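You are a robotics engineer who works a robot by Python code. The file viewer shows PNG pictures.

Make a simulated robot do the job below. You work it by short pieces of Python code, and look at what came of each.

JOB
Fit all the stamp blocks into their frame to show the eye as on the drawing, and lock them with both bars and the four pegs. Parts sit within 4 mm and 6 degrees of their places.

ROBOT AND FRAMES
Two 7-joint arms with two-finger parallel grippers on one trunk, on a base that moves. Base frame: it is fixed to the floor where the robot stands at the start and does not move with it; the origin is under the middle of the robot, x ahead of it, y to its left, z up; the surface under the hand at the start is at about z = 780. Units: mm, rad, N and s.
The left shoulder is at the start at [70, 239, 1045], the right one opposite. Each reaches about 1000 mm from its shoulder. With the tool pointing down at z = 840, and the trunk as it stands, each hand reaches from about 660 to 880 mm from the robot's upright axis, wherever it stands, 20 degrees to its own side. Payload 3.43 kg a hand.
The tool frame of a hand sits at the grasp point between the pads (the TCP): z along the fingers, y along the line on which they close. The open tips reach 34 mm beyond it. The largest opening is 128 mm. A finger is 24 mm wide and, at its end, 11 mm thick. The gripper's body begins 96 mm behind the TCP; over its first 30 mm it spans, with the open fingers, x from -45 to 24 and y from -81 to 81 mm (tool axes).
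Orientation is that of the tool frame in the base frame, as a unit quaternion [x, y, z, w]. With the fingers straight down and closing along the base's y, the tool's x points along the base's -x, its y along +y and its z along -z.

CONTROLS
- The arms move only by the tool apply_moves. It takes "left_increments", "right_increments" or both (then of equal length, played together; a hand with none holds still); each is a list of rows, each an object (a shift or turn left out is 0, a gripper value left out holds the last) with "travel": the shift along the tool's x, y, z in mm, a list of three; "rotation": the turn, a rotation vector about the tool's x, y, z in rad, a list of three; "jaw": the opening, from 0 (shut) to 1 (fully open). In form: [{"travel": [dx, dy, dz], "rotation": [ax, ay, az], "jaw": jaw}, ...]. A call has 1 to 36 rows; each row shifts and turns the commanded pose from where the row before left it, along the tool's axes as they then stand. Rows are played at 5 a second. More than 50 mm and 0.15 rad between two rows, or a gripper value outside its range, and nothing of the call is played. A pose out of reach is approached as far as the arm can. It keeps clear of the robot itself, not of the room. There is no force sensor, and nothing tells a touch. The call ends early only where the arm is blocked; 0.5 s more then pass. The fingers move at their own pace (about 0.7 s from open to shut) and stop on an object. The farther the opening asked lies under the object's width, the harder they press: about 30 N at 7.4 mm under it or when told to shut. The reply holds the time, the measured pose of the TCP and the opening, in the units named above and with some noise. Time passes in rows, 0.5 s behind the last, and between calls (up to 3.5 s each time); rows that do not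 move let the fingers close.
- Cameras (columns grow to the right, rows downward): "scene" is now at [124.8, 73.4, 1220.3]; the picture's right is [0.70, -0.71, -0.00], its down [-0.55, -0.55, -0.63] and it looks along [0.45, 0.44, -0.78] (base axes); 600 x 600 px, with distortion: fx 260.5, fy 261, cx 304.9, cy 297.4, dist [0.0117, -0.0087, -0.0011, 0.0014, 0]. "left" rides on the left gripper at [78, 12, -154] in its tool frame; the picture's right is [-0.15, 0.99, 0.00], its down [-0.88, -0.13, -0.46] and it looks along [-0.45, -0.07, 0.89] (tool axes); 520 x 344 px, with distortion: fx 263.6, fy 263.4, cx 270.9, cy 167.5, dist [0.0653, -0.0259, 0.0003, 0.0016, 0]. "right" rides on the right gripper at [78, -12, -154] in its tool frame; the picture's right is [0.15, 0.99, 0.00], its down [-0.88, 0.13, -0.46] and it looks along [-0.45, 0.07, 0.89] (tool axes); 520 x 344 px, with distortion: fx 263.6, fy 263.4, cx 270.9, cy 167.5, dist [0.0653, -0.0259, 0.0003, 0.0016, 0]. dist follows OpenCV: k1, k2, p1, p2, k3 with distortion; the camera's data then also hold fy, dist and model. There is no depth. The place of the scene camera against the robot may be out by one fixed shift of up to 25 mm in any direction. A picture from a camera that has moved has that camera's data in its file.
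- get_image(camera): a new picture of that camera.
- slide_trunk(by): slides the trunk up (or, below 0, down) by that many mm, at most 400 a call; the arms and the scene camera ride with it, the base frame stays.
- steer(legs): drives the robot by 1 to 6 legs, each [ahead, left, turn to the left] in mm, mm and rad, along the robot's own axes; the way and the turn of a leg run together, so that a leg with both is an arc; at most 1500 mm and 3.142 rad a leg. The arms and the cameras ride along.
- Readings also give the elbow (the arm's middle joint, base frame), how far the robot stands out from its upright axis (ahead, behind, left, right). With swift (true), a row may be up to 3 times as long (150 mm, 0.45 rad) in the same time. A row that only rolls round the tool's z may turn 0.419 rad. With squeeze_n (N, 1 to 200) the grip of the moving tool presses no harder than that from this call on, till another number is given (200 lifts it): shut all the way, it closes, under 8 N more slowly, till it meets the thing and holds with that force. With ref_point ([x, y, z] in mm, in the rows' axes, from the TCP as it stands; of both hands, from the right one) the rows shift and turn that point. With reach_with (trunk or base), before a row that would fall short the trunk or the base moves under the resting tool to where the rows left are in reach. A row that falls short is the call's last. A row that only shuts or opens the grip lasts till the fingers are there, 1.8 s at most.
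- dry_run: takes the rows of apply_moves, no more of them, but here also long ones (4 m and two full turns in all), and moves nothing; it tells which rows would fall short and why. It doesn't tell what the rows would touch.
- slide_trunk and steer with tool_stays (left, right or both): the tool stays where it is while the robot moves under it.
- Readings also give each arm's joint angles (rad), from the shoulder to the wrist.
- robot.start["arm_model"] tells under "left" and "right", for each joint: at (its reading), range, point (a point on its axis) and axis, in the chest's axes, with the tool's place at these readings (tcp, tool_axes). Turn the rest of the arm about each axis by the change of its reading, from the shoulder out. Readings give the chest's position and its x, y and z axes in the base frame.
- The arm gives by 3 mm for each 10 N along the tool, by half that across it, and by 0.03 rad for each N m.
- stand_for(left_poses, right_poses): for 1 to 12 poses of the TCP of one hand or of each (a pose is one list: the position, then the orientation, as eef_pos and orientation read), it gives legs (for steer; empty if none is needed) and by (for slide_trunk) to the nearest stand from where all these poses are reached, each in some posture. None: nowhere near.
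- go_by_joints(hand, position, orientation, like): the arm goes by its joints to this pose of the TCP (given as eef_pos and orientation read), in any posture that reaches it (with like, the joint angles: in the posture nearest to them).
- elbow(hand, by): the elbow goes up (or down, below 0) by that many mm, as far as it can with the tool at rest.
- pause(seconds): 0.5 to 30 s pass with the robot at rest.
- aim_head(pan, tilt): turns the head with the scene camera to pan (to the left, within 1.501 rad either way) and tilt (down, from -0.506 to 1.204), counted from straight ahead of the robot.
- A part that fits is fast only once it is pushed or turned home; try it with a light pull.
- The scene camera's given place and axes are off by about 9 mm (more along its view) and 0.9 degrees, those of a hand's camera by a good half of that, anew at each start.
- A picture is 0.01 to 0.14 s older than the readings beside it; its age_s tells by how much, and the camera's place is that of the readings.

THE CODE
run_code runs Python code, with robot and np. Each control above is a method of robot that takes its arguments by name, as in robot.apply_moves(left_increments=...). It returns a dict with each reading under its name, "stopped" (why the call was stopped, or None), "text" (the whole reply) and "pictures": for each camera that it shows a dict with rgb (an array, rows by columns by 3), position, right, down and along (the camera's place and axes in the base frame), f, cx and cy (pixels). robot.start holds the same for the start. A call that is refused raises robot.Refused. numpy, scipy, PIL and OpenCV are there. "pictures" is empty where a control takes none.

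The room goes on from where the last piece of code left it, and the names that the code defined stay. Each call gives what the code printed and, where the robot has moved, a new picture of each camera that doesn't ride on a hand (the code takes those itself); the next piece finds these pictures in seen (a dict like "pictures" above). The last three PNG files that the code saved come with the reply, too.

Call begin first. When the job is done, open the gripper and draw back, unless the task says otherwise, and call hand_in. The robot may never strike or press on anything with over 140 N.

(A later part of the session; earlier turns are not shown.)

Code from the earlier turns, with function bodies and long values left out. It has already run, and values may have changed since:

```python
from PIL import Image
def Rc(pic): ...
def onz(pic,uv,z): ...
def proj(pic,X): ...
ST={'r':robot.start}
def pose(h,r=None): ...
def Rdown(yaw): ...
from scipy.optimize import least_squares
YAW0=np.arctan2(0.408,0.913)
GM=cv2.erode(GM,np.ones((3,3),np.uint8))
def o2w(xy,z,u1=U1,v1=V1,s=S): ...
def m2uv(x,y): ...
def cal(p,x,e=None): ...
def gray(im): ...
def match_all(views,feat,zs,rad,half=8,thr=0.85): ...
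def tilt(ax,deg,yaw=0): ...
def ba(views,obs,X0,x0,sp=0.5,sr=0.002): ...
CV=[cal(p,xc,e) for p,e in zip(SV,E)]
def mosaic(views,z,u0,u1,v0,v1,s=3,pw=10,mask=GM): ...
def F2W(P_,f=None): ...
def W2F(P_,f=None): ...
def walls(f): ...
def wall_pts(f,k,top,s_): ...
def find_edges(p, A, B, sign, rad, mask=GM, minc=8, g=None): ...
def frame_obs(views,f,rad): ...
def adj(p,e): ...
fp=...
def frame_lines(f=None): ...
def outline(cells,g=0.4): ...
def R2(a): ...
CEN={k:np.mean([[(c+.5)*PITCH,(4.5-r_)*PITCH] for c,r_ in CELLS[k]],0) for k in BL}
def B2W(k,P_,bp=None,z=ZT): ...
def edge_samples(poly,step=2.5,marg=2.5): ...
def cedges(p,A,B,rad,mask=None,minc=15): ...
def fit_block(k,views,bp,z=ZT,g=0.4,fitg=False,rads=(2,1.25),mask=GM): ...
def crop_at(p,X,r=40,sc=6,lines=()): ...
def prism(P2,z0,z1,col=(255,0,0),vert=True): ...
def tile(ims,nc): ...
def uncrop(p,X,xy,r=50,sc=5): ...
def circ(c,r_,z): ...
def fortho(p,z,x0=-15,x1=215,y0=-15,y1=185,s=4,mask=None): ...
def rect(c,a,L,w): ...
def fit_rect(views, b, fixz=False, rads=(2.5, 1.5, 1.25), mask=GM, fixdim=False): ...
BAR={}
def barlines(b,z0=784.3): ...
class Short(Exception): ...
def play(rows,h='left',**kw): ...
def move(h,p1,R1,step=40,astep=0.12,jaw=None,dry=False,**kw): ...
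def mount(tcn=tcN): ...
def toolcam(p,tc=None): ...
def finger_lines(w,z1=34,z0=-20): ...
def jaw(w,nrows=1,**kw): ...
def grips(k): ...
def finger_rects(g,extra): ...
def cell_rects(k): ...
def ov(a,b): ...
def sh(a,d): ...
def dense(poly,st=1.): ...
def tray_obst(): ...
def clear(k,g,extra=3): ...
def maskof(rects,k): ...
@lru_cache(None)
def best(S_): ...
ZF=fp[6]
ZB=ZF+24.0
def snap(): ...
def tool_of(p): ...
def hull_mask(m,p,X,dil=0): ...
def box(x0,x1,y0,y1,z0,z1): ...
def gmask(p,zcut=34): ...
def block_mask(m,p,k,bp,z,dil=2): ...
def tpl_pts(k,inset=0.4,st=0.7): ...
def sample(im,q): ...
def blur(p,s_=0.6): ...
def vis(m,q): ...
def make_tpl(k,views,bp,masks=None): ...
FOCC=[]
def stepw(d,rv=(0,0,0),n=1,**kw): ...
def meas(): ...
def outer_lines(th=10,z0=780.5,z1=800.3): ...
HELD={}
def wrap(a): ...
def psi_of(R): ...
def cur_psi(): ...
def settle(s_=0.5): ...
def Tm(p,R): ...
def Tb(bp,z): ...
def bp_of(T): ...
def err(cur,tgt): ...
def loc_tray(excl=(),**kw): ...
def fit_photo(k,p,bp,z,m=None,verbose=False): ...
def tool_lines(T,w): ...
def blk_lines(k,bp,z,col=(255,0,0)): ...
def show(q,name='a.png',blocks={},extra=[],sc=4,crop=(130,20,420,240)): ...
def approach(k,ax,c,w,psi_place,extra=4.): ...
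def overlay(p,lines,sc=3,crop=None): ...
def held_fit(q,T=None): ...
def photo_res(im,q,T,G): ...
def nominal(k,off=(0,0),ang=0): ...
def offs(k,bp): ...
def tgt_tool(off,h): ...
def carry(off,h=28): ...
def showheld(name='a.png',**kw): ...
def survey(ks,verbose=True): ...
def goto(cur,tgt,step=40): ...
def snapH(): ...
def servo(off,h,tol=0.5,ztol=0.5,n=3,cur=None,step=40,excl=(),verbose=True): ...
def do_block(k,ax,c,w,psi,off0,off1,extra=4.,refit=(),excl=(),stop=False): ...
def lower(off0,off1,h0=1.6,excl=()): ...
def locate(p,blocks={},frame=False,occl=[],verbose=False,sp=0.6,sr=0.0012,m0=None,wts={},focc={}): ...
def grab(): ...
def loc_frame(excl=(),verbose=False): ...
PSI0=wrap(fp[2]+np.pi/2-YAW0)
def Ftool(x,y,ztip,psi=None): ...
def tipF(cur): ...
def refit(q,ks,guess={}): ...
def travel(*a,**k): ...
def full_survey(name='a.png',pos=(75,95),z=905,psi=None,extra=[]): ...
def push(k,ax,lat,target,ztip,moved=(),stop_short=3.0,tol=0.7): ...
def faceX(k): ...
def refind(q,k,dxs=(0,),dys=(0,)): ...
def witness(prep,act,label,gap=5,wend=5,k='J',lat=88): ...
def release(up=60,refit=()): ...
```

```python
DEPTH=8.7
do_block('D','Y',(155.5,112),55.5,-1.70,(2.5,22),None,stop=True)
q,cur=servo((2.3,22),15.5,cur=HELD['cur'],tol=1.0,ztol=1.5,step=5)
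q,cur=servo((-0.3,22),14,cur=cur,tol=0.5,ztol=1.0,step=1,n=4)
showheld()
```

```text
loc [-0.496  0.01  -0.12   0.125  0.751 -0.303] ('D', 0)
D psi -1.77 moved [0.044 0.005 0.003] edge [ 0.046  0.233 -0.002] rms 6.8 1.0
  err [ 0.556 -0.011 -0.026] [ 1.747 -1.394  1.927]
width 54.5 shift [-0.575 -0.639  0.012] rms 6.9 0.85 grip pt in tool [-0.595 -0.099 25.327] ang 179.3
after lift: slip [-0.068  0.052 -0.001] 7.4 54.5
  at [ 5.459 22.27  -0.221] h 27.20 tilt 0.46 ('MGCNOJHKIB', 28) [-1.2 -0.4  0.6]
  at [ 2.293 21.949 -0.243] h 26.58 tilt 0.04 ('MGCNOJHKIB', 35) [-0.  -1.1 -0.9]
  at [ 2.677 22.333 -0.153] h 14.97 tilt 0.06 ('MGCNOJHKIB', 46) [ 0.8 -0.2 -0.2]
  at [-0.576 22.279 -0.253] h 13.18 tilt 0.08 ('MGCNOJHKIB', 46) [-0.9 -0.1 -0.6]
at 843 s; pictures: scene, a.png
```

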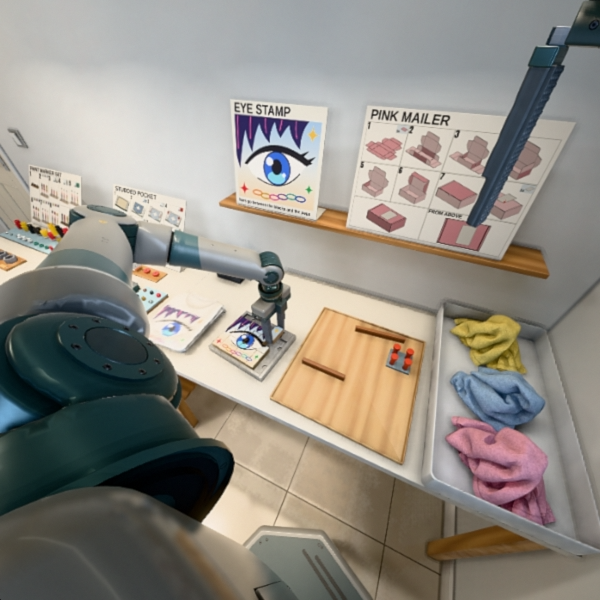

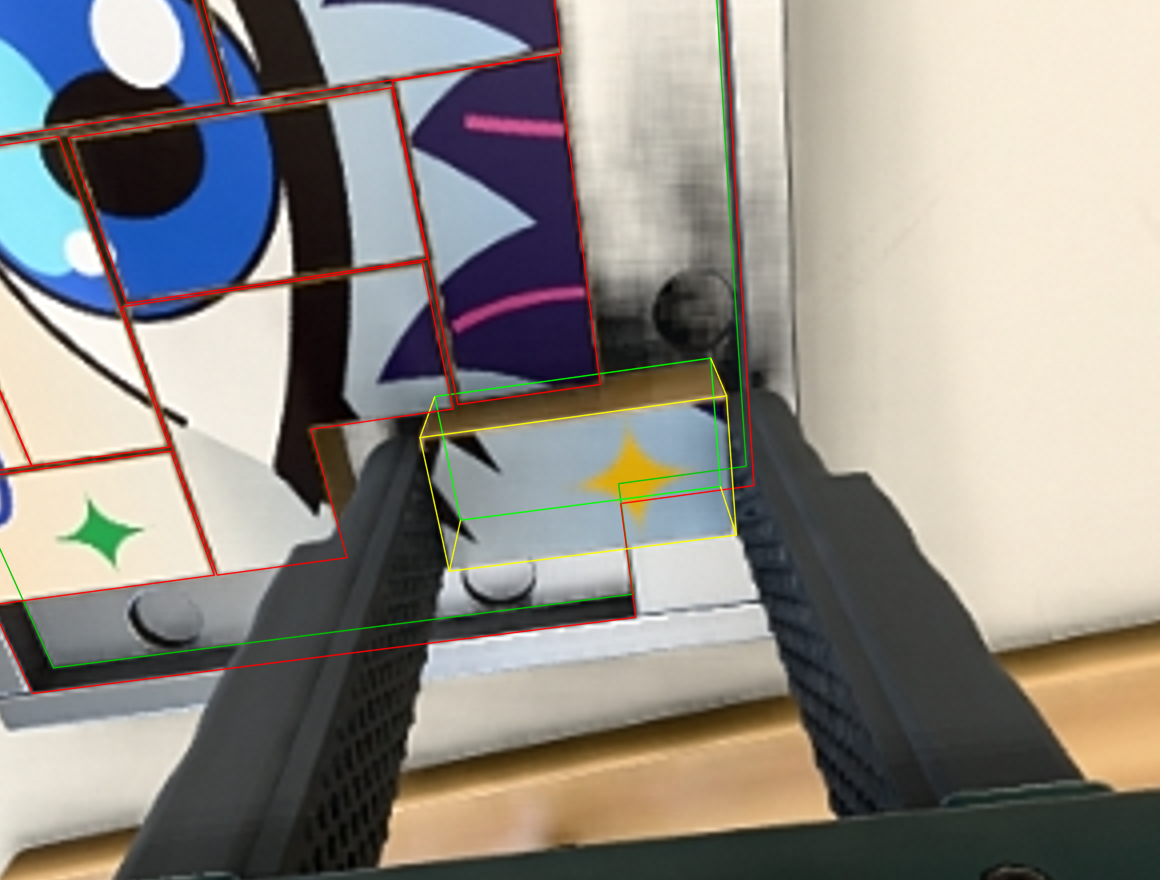

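```python
q,cur=servo((-0.4,22),8,cur=HELD['cur'],n=1,step=2);print(held_fit(q))
lower((-0.3,22),(-0.2,21));showheld('b.png')
q=release(refit=['I','B'])
push('D','Y',155,-0.3,ZF+17,moved=['I','B']);
q=full_survey(pos=(85,85),z=935)
```

```text
at [ 0.034 22.09  -0.229] h 8.13 tilt 0.16 ('MGCNOJHKIB', 44) [-0.6 -0.3 -0.1]
(array([-0.246,  0.139,  0.006]), np.float64(9.054503353482838), np.float64(0.8536328536328537))
  at [-0.865 21.58  -0.232] h 0.76 tilt 0.18 ('MGCNOJHKIB', 47) [-0.4 -0.6  0.1]
  slip [-0.202  0.064  0.005] 9.7
  at [ 0.537 21.475 -0.256] h 1.12 tilt 0.05 ('MGCNOJHKIB', 45) [-0.2 -0.6  0.3]
  at [-0.442 21.248 -0.237] h 0.84 tilt 0.07 ('MGCNOJHKIB', 46) [-0.1 -0.6  0.1]
  at [-0.126 20.827 -0.203] h 0.20 tilt 0.20 ('MGCNOJHKIB', 47) [0.2 0.3 0. ]
  D off [ 0.366 20.326 -0.023] was [-0.126 20.827 -0.203] rms 7.6 vis 1.00 ('MGCNOJHK', 40)
  I off [-0.486 -0.178  0.487] was [-0.365 -0.306  0.266] rms 13.2 vis 0.96 ('MGCNOJHK', 40)
  B off [-1.188  0.631 -0.024] was [-1.232  0.296 -0.027] rms 4.7 vis 1.00 ('MGCNOJHK', 40)
  tip [154.936 176.361 816.157] aim 177.1 155
  tip [155.47  178.227 806.104]
  tip [156.315 156.704 806.009] ('EACH', 127)    D [0.84 3.67 0.07] rms 11.2 vis 0.92;    I [-0.48 -0.43  0.52] rms 17.3 vis 0.64;    B [-1.26  0.31  0.11] rms 6.7 vis 1.00;
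  tip [156.337 153.077 806.315] ('EACH', 126)    D [0.84 0.06 0.11] rms 10.8 vis 0.92;    I [-0.46 -0.27  0.58] rms 16.0 vis 0.74;    B [-1.27  0.4   0.1 ] rms 6.4 vis 1.00;
('', 146) [ 0.316  0.317 -0.209]
F [-0.8  -0.02 -0.  ] (6,1.0); L [-0.09  0.32  0.31] (6,1.0); M [-0.43  0.02  1.24] (5,1.0); E [-1.34 -0.43 -0.13] (6,1.0); A [-0.68 -0.71 -0.09] (7,1.0); G [-1.22  0.41  0.15] (8,1.0); C [-0.84  1.   -0.42] (7,1.0); N [-0.1  -0.13  0.38] (6,1.0); O [-0.41  0.06  0.34] (6,1.0); J [-0.58 -0.56  0.38] (8,1.0); H [-0.04  0.5  -0.02] (7,1.0); K [-0.06 -0.38  0.18] (6,1.0); I [-0.37 -0.33  0.71] (10,1.0); B [-1.16  0.27  0.09] (8,1.0); D [1.07 0.09 0.47] (8,1.0);
at 870 s; pictures: scene, b.png, c.png, a.png
```

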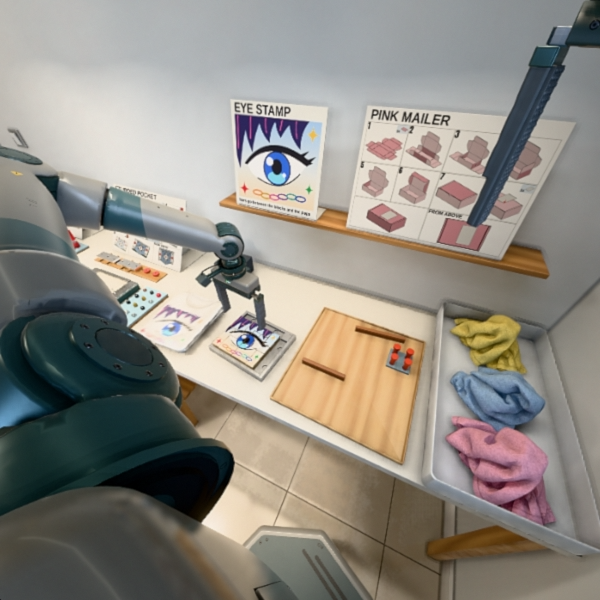

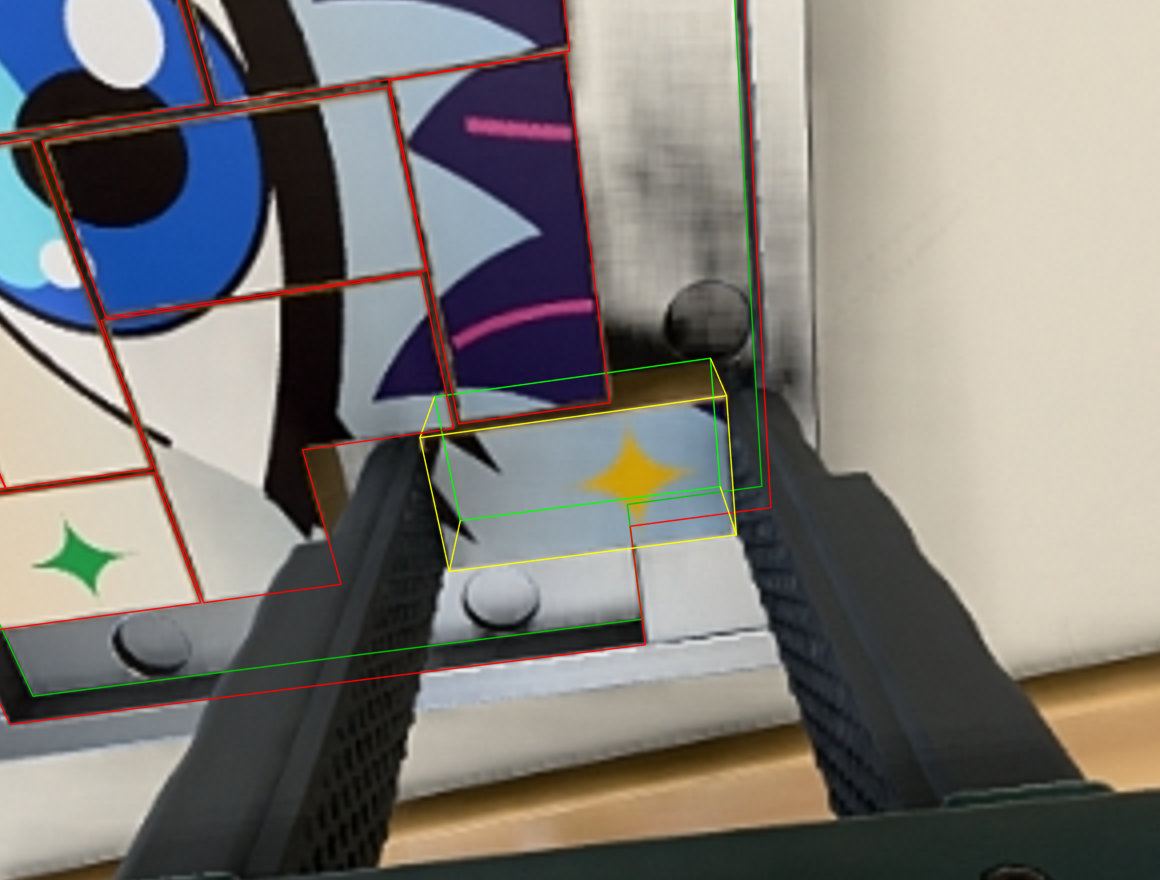

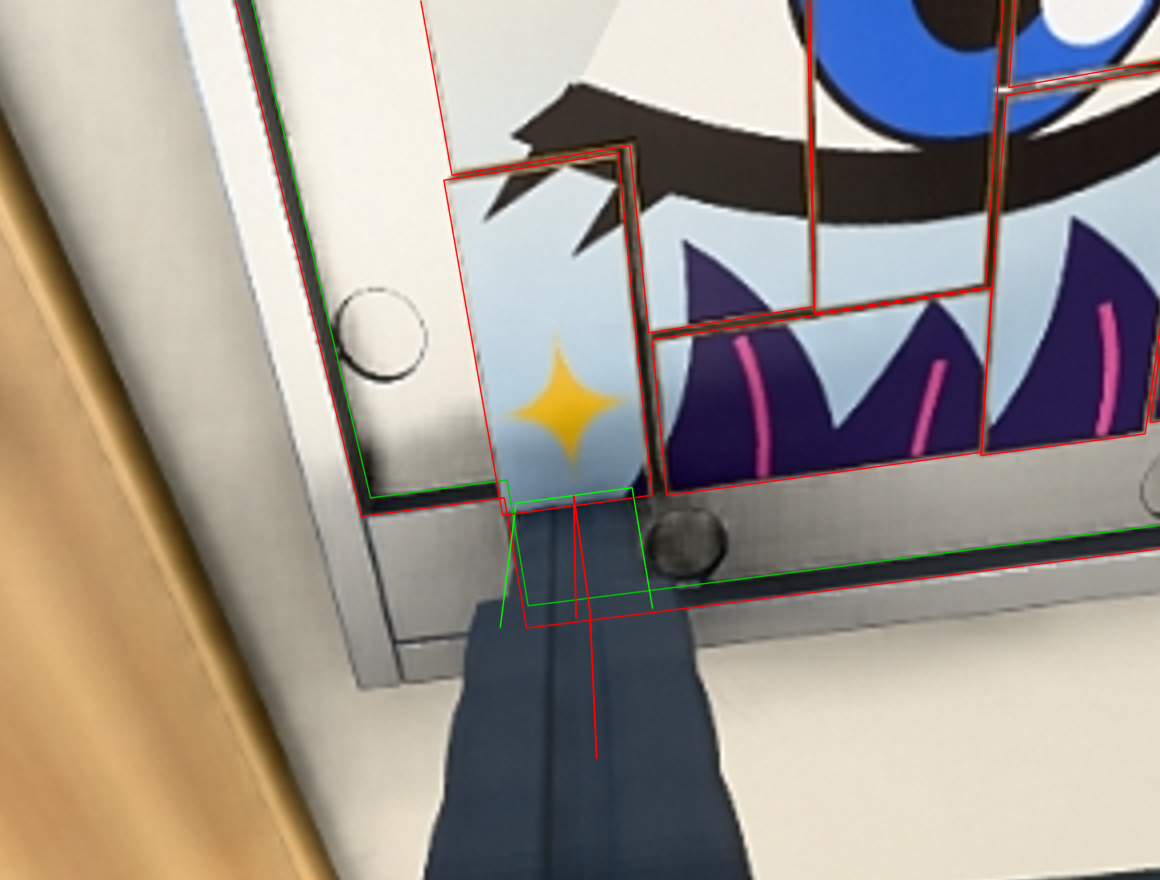

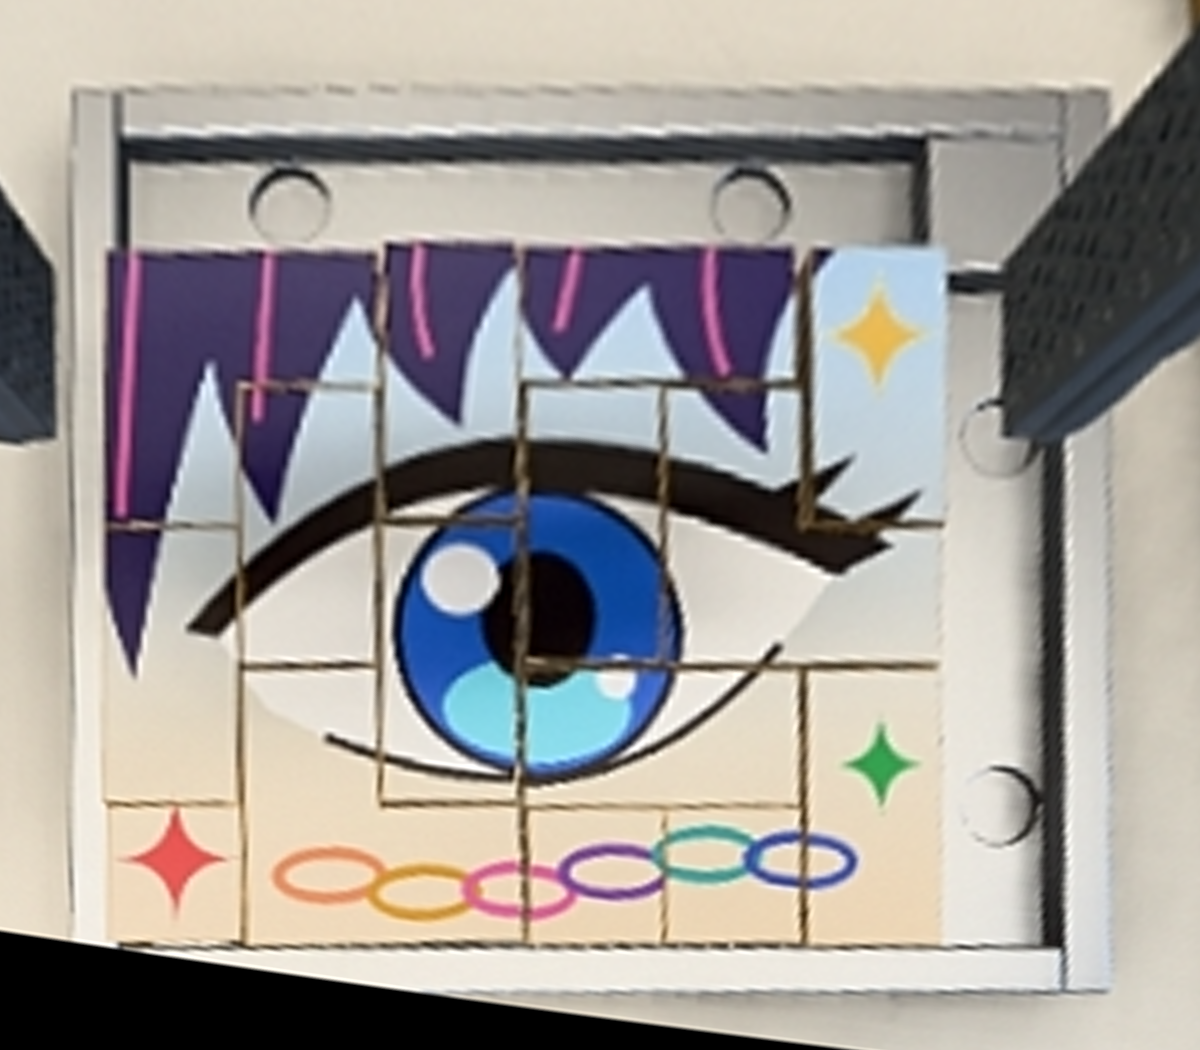

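```python
push('D','X',113,-0.4,ZF+17,moved=['I','B'],tol=0.6);
push('C','Y',70,0.0,ZF+17,moved=['G'],tol=0.6);
DIM={'S':(11.3,139.0),'Lg':(167.3,11.3)}
CEN['S']=np.array([174.,70]);CEN['Lg']=np.array([84.,146])
ZBT=806.2   # bar tops in the tray
BARP={'S':np.r_[BAR['S'][:2],BAR['S'][2]+np.pi/2],'Lg':BAR['Lg'][:3].copy()}
def bar_poly(k,bp): return rect(bp[:2],bp[2],*DIM[k])
def bar_fit(k,q,bp,z,mask=None,rads=(3,1.5,1.25),sides=(0,1,2,3)):
    mask=gmask(q) if mask is None else mask;bp=np.array(bp[:3],float);b0=bp.copy();Lx,Ly=DIM[k]
    P_=np.array([[-Lx,-Ly],[Lx,-Ly],[Lx,Ly],[-Lx,Ly]])/2;S_=[];N_=[];I_=[]
    for i in sides:
        a,b=P_[i],P_[(i+1)%4];L=np.linalg.norm(b-a);d_=(b-a)/L
        for s_ in np.linspace(2,L-2,10 if L<20 else 50): S_.append(a+d_*s_);N_.append([d_[1],-d_[0]]);I_.append(i)
    S_,N_,I_=np.array(S_),np.array(N_),np.array(I_)
    pts=lambda b,S:np.c_[S@R2(b[2]).T+b[:2],np.full(len(S),z)]
    for rad in rads:
        X=pts(bp,S_);c=(X-q['position'])@Rc(q);inn=(c[:,2]>50)&(np.hypot(c[:,0],c[:,1])/c[:,2]<1.3)
        A=proj(q,X);T=proj(q,pts(bp,S_+np.c_[-N_[:,1],N_[:,0]]))-A;T/=np.linalg.norm(T,axis=1,keepdims=True)
        Q,ok=cedges(q,A,np.c_[-T[:,1],T[:,0]],rad,mask,minc=8);ok&=inn
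        Xw=onz(q,Q[ok],z)[:,:2]
        def f(b): return np.r_[((((Xw-b[:2])@R2(b[2]))-S_[ok])*N_[ok]).sum(1),(b-b0)*[.02,.02,1]]
        s_=least_squares(f,bp,loss='cauchy',f_scale=0.3,x_scale=[1,1,.02]);bp=s_.x
    return bp,np.bincount(I_[ok],minlength=4),np.median(np.abs(s_.fun[:-3]))
def bar_lines(k,bp,z,col=(255,255,0)): return prism(bar_poly(k,bp),z-22,z,col)
def bar_approach(k,psi,depth=7.5):
    bp=BARP[k];R=Rdown(YAW0+psi)
    p0=pose('left')[0]
    if p0[2]<885: move('left',[p0[0],p0[1],895],pose('left')[1])
    travel([bp[0],bp[1],885],psi,128)
    settle();q=snap();b2,cnt,e=bar_fit(k,q,bp,ZBT,rads=(4,2,1.25));print('from above',b2-bp,cnt,e)
    jaw(24)
    tgt=Tm([bp[0],bp[1],ZBT+34-depth],R);hov=tgt.copy();hov[2,3]+=depth+5
    goto(Tm(*tool_of(snap())),hov);settle();cur=Tm(*tool_of(snap()));goto(cur,tgt,step=5)
    for i in range(3):
        settle();q=snap();cur=Tm(*tool_of(q));e,er=err(cur,tgt);print('  err',e,er*1e3)
        if np.linalg.norm(e[:2])<1.3 and abs(e[2])<0.7 and np.linalg.norm(er)<0.008: break
        if i<2: goto(cur,tgt)
    HELD.update(k=k,q=q,cur=cur,w=11,psi0=psi)
    show(q,'a.png',extra=bar_lines(k,bp,ZBT)+tool_lines(cur,q['jaw']),crop=(130,0,420,220))
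psiS=wrap(BAR['S'][2]-YAW0);print(psiS)
bar_approach('S',psiS)
```

```text
tip [185.322 112.664 815.61 ] aim 184.9 113
  tip [185.27  112.743 806.879]
  tip [180.532 112.748 804.935] ('EAGCJHK', 80)    D [ 0.94 -0.03  0.24] rms 7.6 vis 0.74;    I [-0.38 -0.29  0.6 ] rms 15.2 vis 1.00;    B [-1.09  0.3  -0.03] rms 5.9 vis 1.00;
  tip [179.287 113.037 805.537] ('EAGCJHK', 77)    D [ 0.3  -0.26  0.25] rms 7.1 vis 0.73;    I [-0.29 -0.42  0.47] rms 14.4 vis 1.00;    B [-1.02  0.26 -0.04] rms 6.0 vis 1.00;
  tip [179.15  113.034 805.516] ('EAGCJHK', 77)    D [ 0.16 -0.27  0.26] rms 7.2 vis 0.73;    I [-0.25 -0.43  0.36] rms 14.6 vis 1.00;    B [-1.03  0.25 -0.03] rms 5.9 vis 1.00;
  tip [ 69.47  156.895 816.275] aim 157.8 70
  tip [ 70.286 158.294 806.592]
  tip [ 70.391 153.337 806.61 ] ('FEAHIBD', 126)    C [-0.87  0.22 -0.32] rms 11.2 vis 0.93;    G [-1.23  0.46  0.3 ] rms 11.7 vis 0.35;
-1.6021153013482659
from above [-0.342  0.007  0.006] [10 50 10 44] 0.32929819527583915
  err [ 0.178 -0.438  1.565] [-3.412  1.375  2.57 ]
  err [-1.68  -0.818 -1.468] [-5.537  0.996 -0.278]
  err [0.91  1.768 2.141] [-3.089  1.348  0.298]
at 906 s; pictures: scene, c.png, a.png
```

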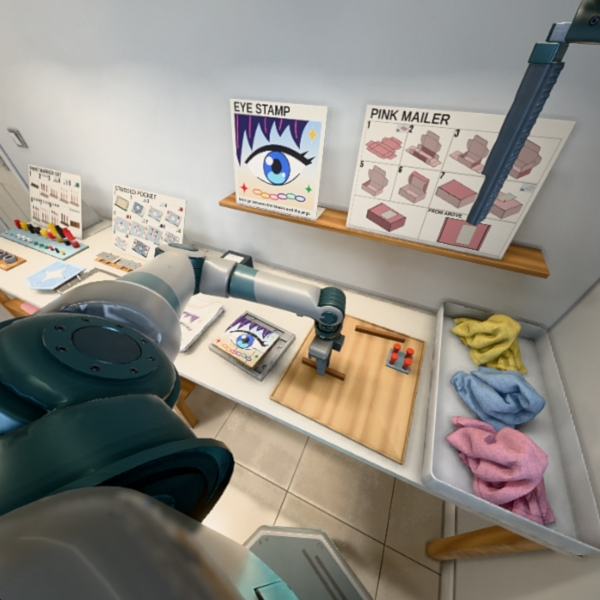

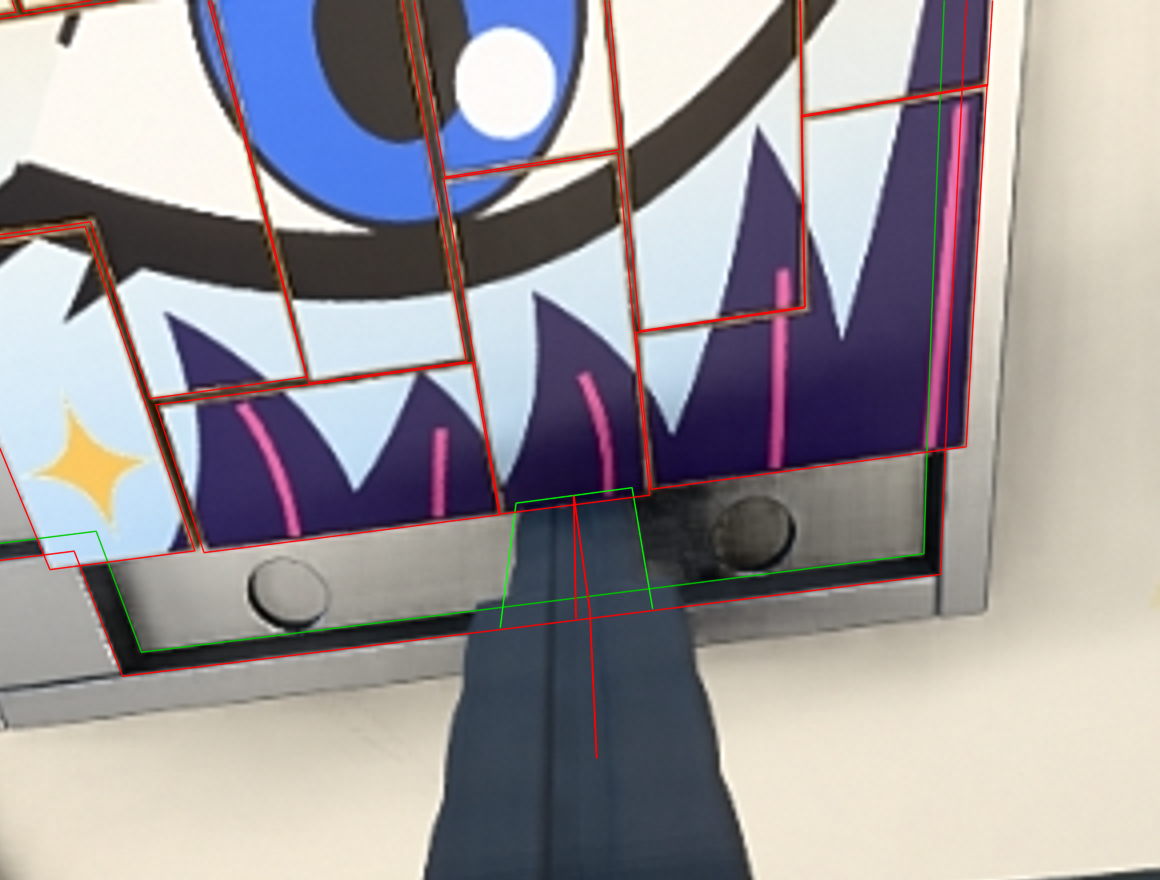

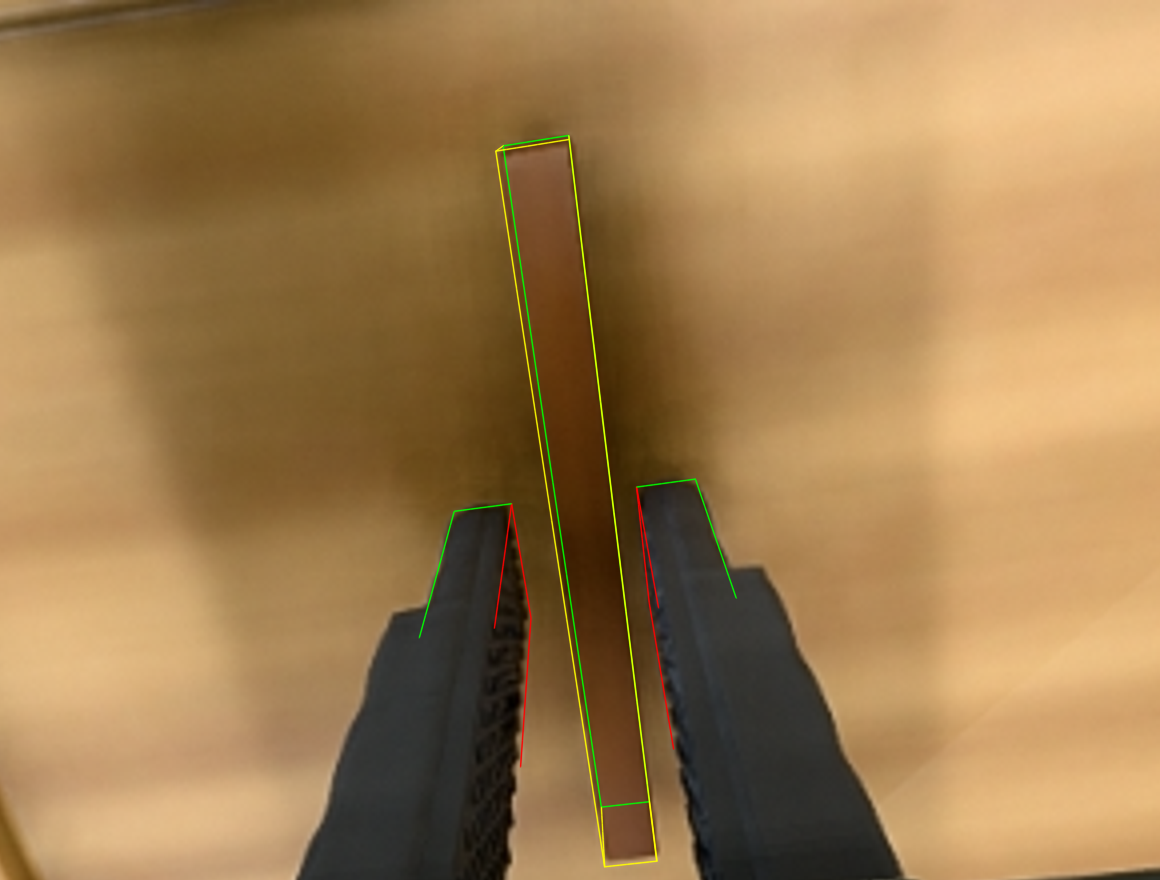

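```python
def bar_fitz(k,q,bp,z,mask=None,rads=(3,1.5,1.25),sides=(0,1,2,3),zs=0.3):
    mask=gmask(q) if mask is None else mask;b=np.r_[bp[:3],z];b0=b.copy();Lx,Ly=DIM[k]
    P_=np.array([[-Lx,-Ly],[Lx,-Ly],[Lx,Ly],[-Lx,Ly]])/2;S_=[];N_=[];I_=[]
    for i in sides:
        a,b_=P_[i],P_[(i+1)%4];L=np.linalg.norm(b_-a);d_=(b_-a)/L
        for s_ in np.linspace(2,L-2,10 if L<20 else 50): S_.append(a+d_*s_);N_.append([d_[1],-d_[0]]);I_.append(i)
    S_,N_,I_=np.array(S_),np.array(N_),np.array(I_)
    pts=lambda b,S:np.c_[S@R2(b[2]).T+b[:2],np.full(len(S),b[3])]
    for rad in rads:
        X=pts(b,S_);c=(X-q['position'])@Rc(q);inn=(c[:,2]>50)&(np.hypot(c[:,0],c[:,1])/c[:,2]<1.3)
        A=proj(q,X);T=proj(q,pts(b,S_+np.c_[-N_[:,1],N_[:,0]]))-A;T/=np.linalg.norm(T,axis=1,keepdims=True);N=np.c_[-T[:,1],T[:,0]]
        Q,ok=cedges(q,A,N,rad,mask,minc=8);ok&=inn
        def f(b): return np.r_[((proj(q,pts(b,S_[ok]))-Q[ok])*N[ok]).sum(1),(b-b0)*[.02,.02,1,zs*0.1]]
        s_=least_squares(f,b,loss='cauchy',f_scale=0.4,x_scale=[1,1,.02,1]);b=s_.x
    return b,np.bincount(I_[ok],minlength=4),np.median(np.abs(s_.fun[:-4]))
q=HELD['q'];b,cnt,e=bar_fitz('S',q,BARP['S'],ZBT);print(b-np.r_[BARP['S'],ZBT],cnt,e)
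print('depth',b[3]-(HELD['cur']@[0,0,34,1])[2],'reading',ST['r']['left_eef_pos'][2]-34)
for i in (1,6,7,9,10,11,12,13):
    print(i,*bar_fitz('S',CV[i],BARP['S'],ZBT,mask=GM))
Image.fromarray(tile([crop_at(q,np.r_[bar_poly('S',b)[[0,1]].mean(0),b[3]],16,20,bar_lines('S',b,b[3])),crop_at(q,np.r_[bar_poly('S',b)[[2,3]].mean(0),b[3]],16,20,bar_lines('S',b,b[3]))],2)).save('a.png')
```

```text
[ 0.422 -0.67   0.007 -2.639] [10 50 10 44] 0.22915131528396443
depth 7.001340134681868 reading 798.2
1 [417.236 304.036   0.39  806.774] [10 50 10 50] 0.16946100785489787
6 [417.08  303.77    0.39  806.546] [10 50 10 50] 0.10061847175971578
7 [417.751 299.973   0.389 810.689] [ 8 50 10 48] 0.09898093781690259
9 [417.368 303.585   0.388 806.134] [ 9 45 10 49] 0.2442699408272308
10 [412.687 306.346   0.399 830.909] [10 32  0 29] 0.18864991009534587
11 [417.208 301.857   0.39  799.543] [10 18  0 20] 0.11651865614981564
12 [417.27  303.627   0.389 806.252] [10 50  9 30] 0.11587193038806996
13 [416.421 304.295   0.39  804.288] [ 5 50 10 27] 0.11287947814308999
at 906 s; pictures: a.png
```

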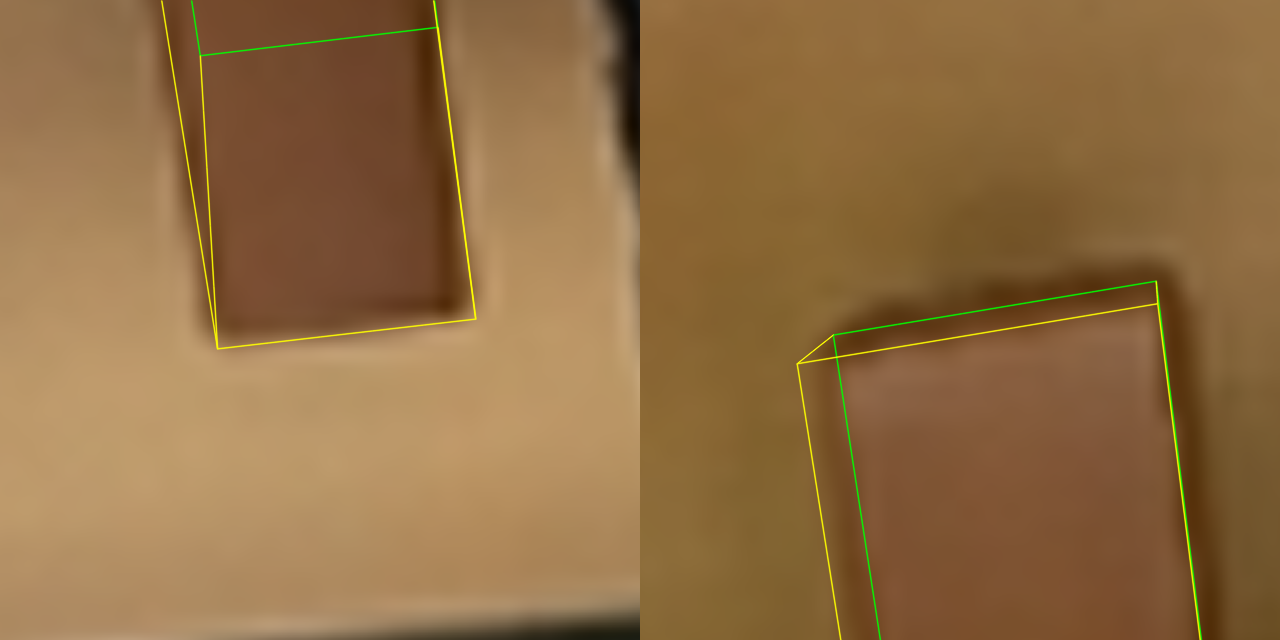

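```python
def bar_grab(k,depth,flip=0):
    jaw(0,squeeze_n=20);settle();q=snap();T=Tm(*tool_of(q));z=(T@[0,0,34,1])[2]+depth
    b,cnt,e=bar_fit(k,q,BARP[k],z);b[2]+=flip*np.pi
    H=np.linalg.inv(T)@Tb(b,z+2);HELD['H']=H;HELD['c']=CEN[k].copy()
    print('width',ST['r']['left_gripper_width'],cnt,e,'centre in tool',H[:3,3],np.degrees(np.arctan2(H[1,0],H[0,0])))
    assert abs(ST['r']['left_gripper_width']-10.3)<2
    snapH();HELD['hull']=(np.c_[np.vstack([np.c_[rect(np.zeros(2),0,*DIM[k]),np.full(4,zz)] for zz in(-2,-24)]),np.ones(8)]@HELD['H'].T)[:,:3]
    stepw([0,0,20],n=4);p0,R0=pose('left');move('left',[p0[0],p0[1],885],R0);settle();q=snap();print('slip',bar_slip(q));return q
def bar_slip(q):
    bp,z=bp_of(Tm(*tool_of(q))@HELD['H']);b,cnt,e=bar_fit(HELD['k'],q,bp,z-2,rads=(2,1.25));d_=(b-bp);d_[:2]=R2(bp[2]).T@d_[:2];return d_,cnt
def showbar(name='a.png',crop=(130,0,420,220)):
    q=HELD['q'];bp,z=bp_of(HELD['cur']@HELD['H']);show(q,name,{},frame_lines()+bar_lines(HELD['k'],bp,z-2),crop=crop)
q=bar_grab('S',8.2)
HELD['psi']=PSI0
print(psi_of(tgt_tool((15.5,0),28)[:3,:3])-PSI0)
```

```text
width 10.6 [ 5 19  6 24] 0.1960052963458101 centre in tool [ 1.042 -0.403 23.792] 89.92731905038102
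slip (array([ 0.112,  0.062, -0.003]), array([ 5, 19, 10, 28]))
-3.141971120706836
at 911 s; pictures: scene
```

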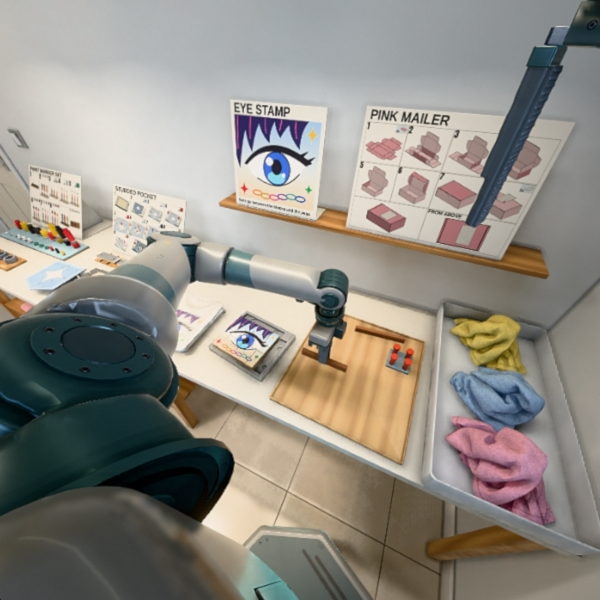

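```python
HELD['H']=HELD['H']@Tm([0,0,0],np.diag([-1.,-1,1]))
carry((14.5,-0.1),26.5)
q,cur=servo((14.5,-0.1),14.5,cur=HELD['cur'],tol=0.5,ztol=1.2,step=5,n=4)
print(bar_slip(q));showbar()
```

```text
at [14.004 -0.13  -0.088] h 26.86 tilt 0.20 ('FMEAGCNOJHKIBD', 72) [-1.2 -0.4 -0.1]
  at [14.181  0.637 -0.074] h 14.10 tilt 0.14 ('FMEAGCNOJHKIBD', 65) [0.5 0.8 0.1]
  at [13.748  0.309 -0.02 ] h 14.87 tilt 0.16 ('FMEAGCNOJHKIBD', 66) [ 0.5  0.3 -0.3]
  at [13.855  0.349 -0.029] h 14.86 tilt 0.16 ('FMEAGCNOJHKIBD', 67) [ 0.4  0.4 -0.3]
  at [14.978 -1.103 -0.098] h 14.04 tilt 0.18 ('FMEAGCNOJHKIBD', 56) [ 0.2 -0.7 -0.2]
(array([1.048, 0.124, 0.001]), array([ 7, 26,  6, 10]))
at 921 s; pictures: scene, a.png
```

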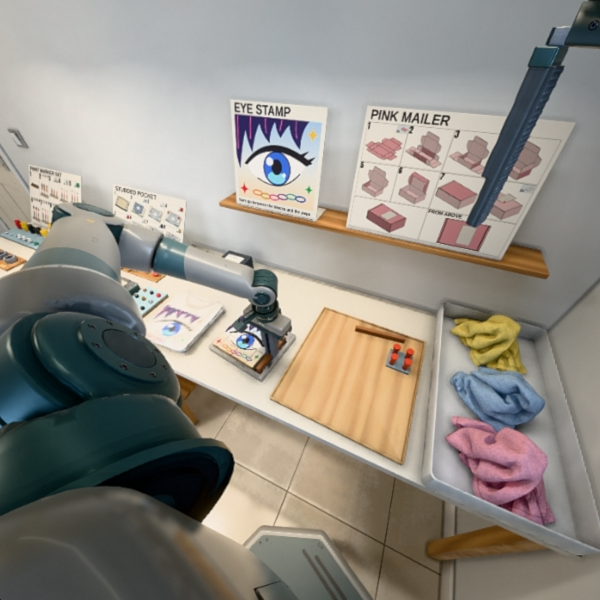

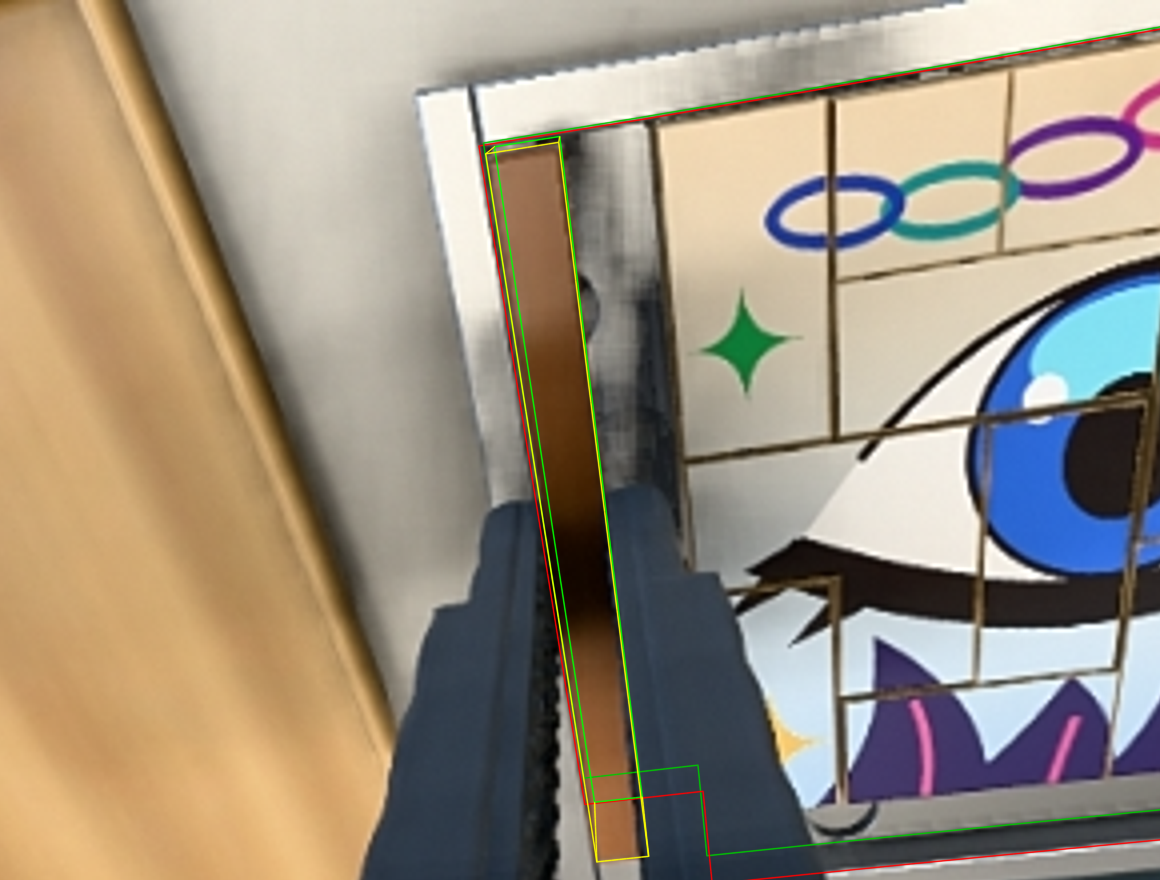

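```python
def center(off,h,ax,tol=0.45,n=8,other=1.3):
    for i in range(n):
        q,cur=loc_frame();bp,z=bp_of(cur@HELD['H']);o=offs(HELD['k'],bp);e=np.r_[np.array(off)-o[:2],ZB+h-z]
        print('  at',o,'h %.2f'%(z-ZB));HELD.update(q=q,cur=cur)
        if abs(e[ax])<tol and abs(e[1-ax])<other and e[2]<1.2: return True
        d_=e*0.7;d_[2]=max(d_[2],0) if abs(e[2])<1.5 else d_[2]
        if np.linalg.norm(d_)<0.6: d_*=0.6/np.linalg.norm(d_)
        stepw(np.r_[R2(fp[2])@d_[:2],d_[2]])
    return False
ok=center((14.5,-0.1),14,1)
assert ok
q,cur=servo((14.5,-0.1),8,cur=HELD['cur'],n=1,step=2);print(bar_slip(q));showbar()
```

```text
at [14.966 -1.042 -0.09 ] h 14.07
  at [14.944 -1.018 -0.09 ] h 14.12
  at [14.803 -0.681 -0.083] h 13.76
  at [14.129  0.522 -0.09 ] h 14.44
  at [14.653 -0.202 -0.121] h 14.24
  at [14.15   0.086 -0.194] h 7.85 tilt 0.32 ('MEAGCNOJHKIBD', 35) [-0.5 -0.9 -0.8]
(array([ 1.164,  0.05 , -0.013]), array([ 9, 23,  8, 16]))
at 927 s; pictures: scene, a.png
```

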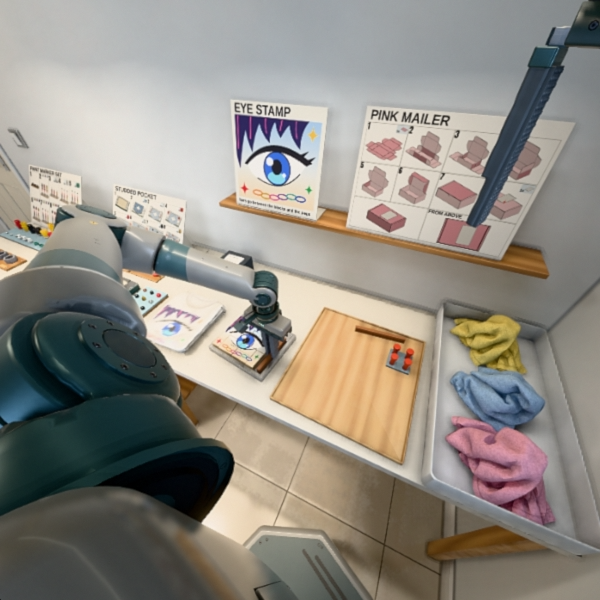

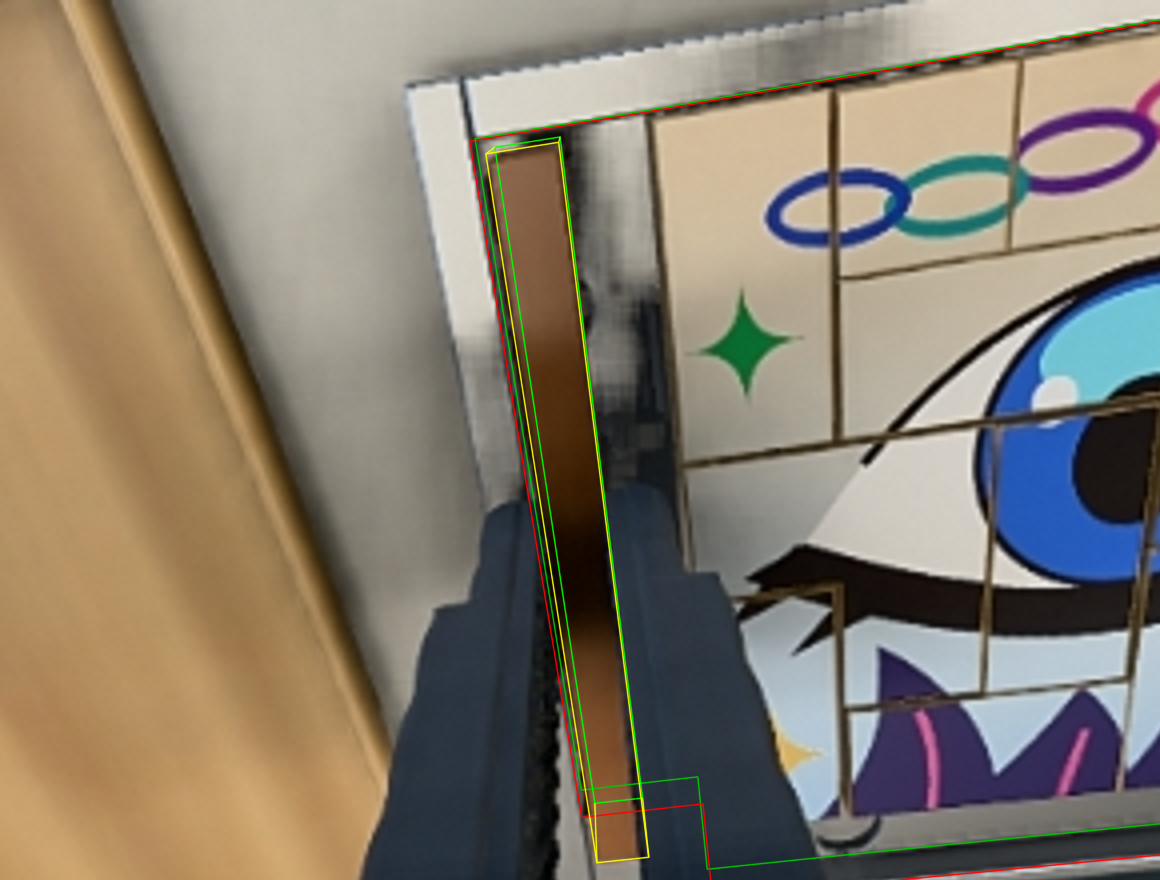

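```python
q,cur=servo((15.5,-0.1),1.0,cur=HELD['cur'],n=1,step=2.5)
q,cur=servo((16.2,-0.1),0.1,cur=cur,n=3,tol=0.8,ztol=0.6,step=1);print(bar_slip(q))
BARF={}
def bar_release():
    k=HELD['k'];bp,z=bp_of(HELD['cur']@HELD['H'])
    jaw(ST['r']['left_gripper_width']+7.5);settle()
    stepw([0,0,14],n=5);BARF[k]=bp;HELD.clear();set_focc()
    stepw([0,0,40]);jaw(128)
def set_focc():
    FOCC[:]=[np.vstack([np.c_[bar_poly(k,bp),np.full(4,z)] for z in(ZF,ZF+22)]) for k,bp in BARF.items()]
def bar_meas(k,q,guess=None,**kw):
    b,cnt,e=bar_fit(k,q,BARF[k] if guess is None else guess,ZF+22,**kw);BARF[k]=b;set_focc();print('   bar',k,offs(k,b).round(2),cnt,round(e,2))
bar_release()
q,cur=loc_frame();bar_meas('S',q);refit(q,['K','I','D'])
show(q,'a.png',{},frame_lines()+bar_lines('S',BARF['S'],ZF+22),crop=(130,0,420,220))
```

```text
at [15.609  0.133 -0.061] h 2.10 tilt 0.09 ('MEAGCNOJHKIBD', 22) [-0.7 -0.2 -0.2]
  at [16.365 -0.045 -0.123] h 0.74 tilt 0.26 ('MEAGCNOJHKIBD', 3) [-0.3 -0.8 -1.2]
  at [16.383 -0.049 -0.134] h 0.69 tilt 0.30 ('MEAGCNOJHKIBD', 3) [-0.3 -0.8 -1.2]
(array([0.945, 0.013, 0.001]), array([ 8, 26,  6, 10]))
   bar S [16.74  0.9   0.57] [10 50 10 43] 0.53
    K [ 0.03 -0.49  0.05] rms 5.7 vis 1.00;    I [-2.21  0.06  0.26] rms 13.4 vis 0.87;    D [ 0.35 -0.12  0.21] rms 6.8 vis 1.00;
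at 936 s; pictures: scene, a.png
```

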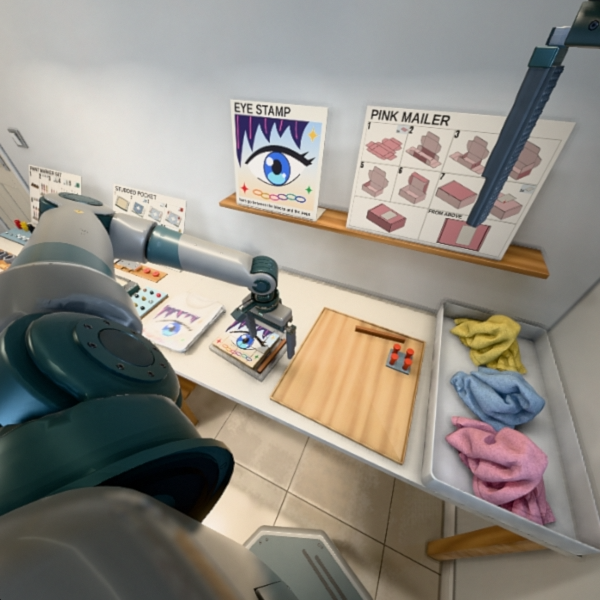

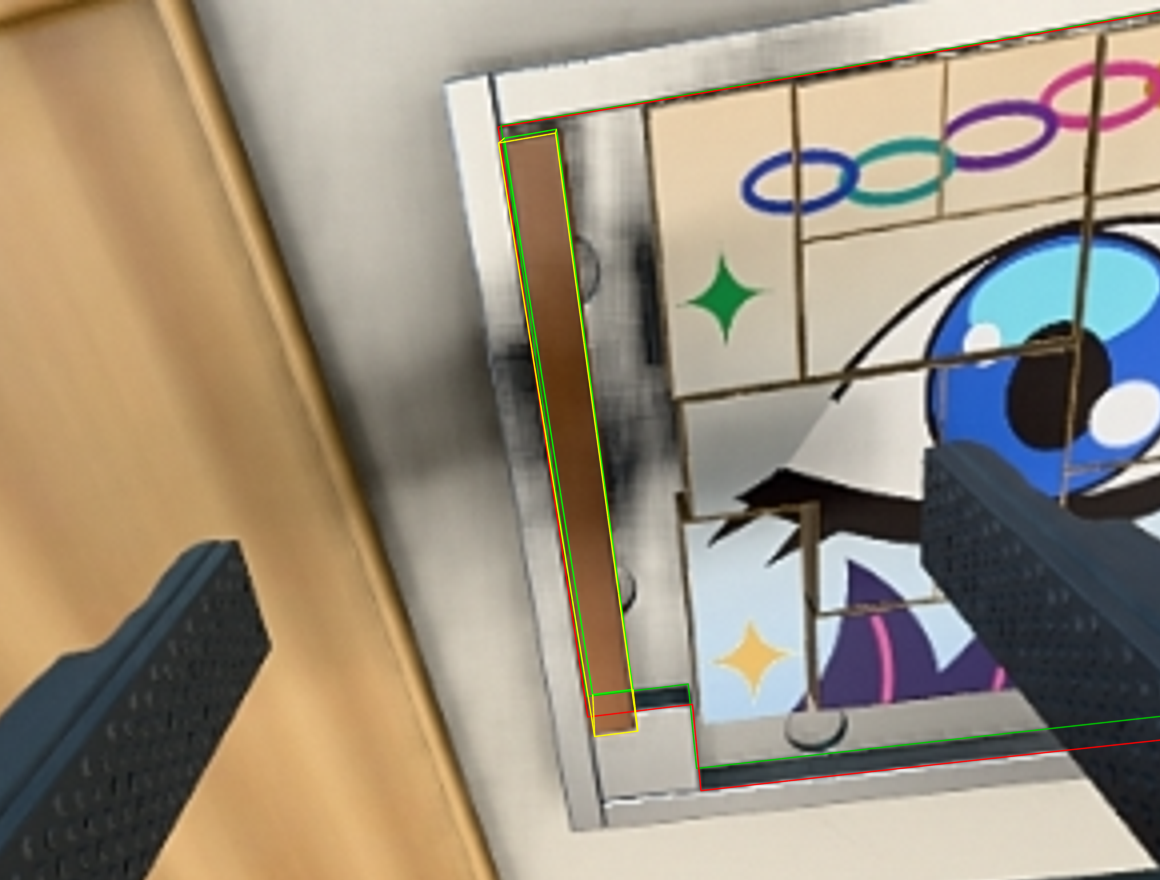

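```python
q=full_survey(pos=(100,85),z=935);bar_meas('S',q)
```

```text
('', 90) [-0.813 -0.332 -0.446]
F [-1.   -0.09 -0.13] (6,1.0); L [-0.27  0.23  0.37] (6,0.9); M [-0.65 -0.02  1.21] (6,1.0); E [-1.51 -0.46 -0.16] (6,1.0); A [-0.9  -0.74  0.05] (6,0.8); G [-1.44  0.37  0.24] (8,1.0); C [-1.25  0.19 -0.64] (8,1.0); N [-0.16 -0.15  0.17] (7,1.0); O [-0.49 -0.01  0.17] (6,1.0); J [-0.74 -0.57  0.4 ] (8,1.0); H [-1.79  0.76 -0.04] (6,1.0); K [-0.16 -0.41  0.14] (6,1.0); I [-2.41  0.06  0.48] (10,1.0); B [-1.3   0.25  0.16] (7,1.0); D [-0.01 -0.04  0.47] (6,1.0); 
   bar S [16.17  0.88 -0.06] [10 35  7 50] 0.18
at 938 s; pictures: scene, a.png
```

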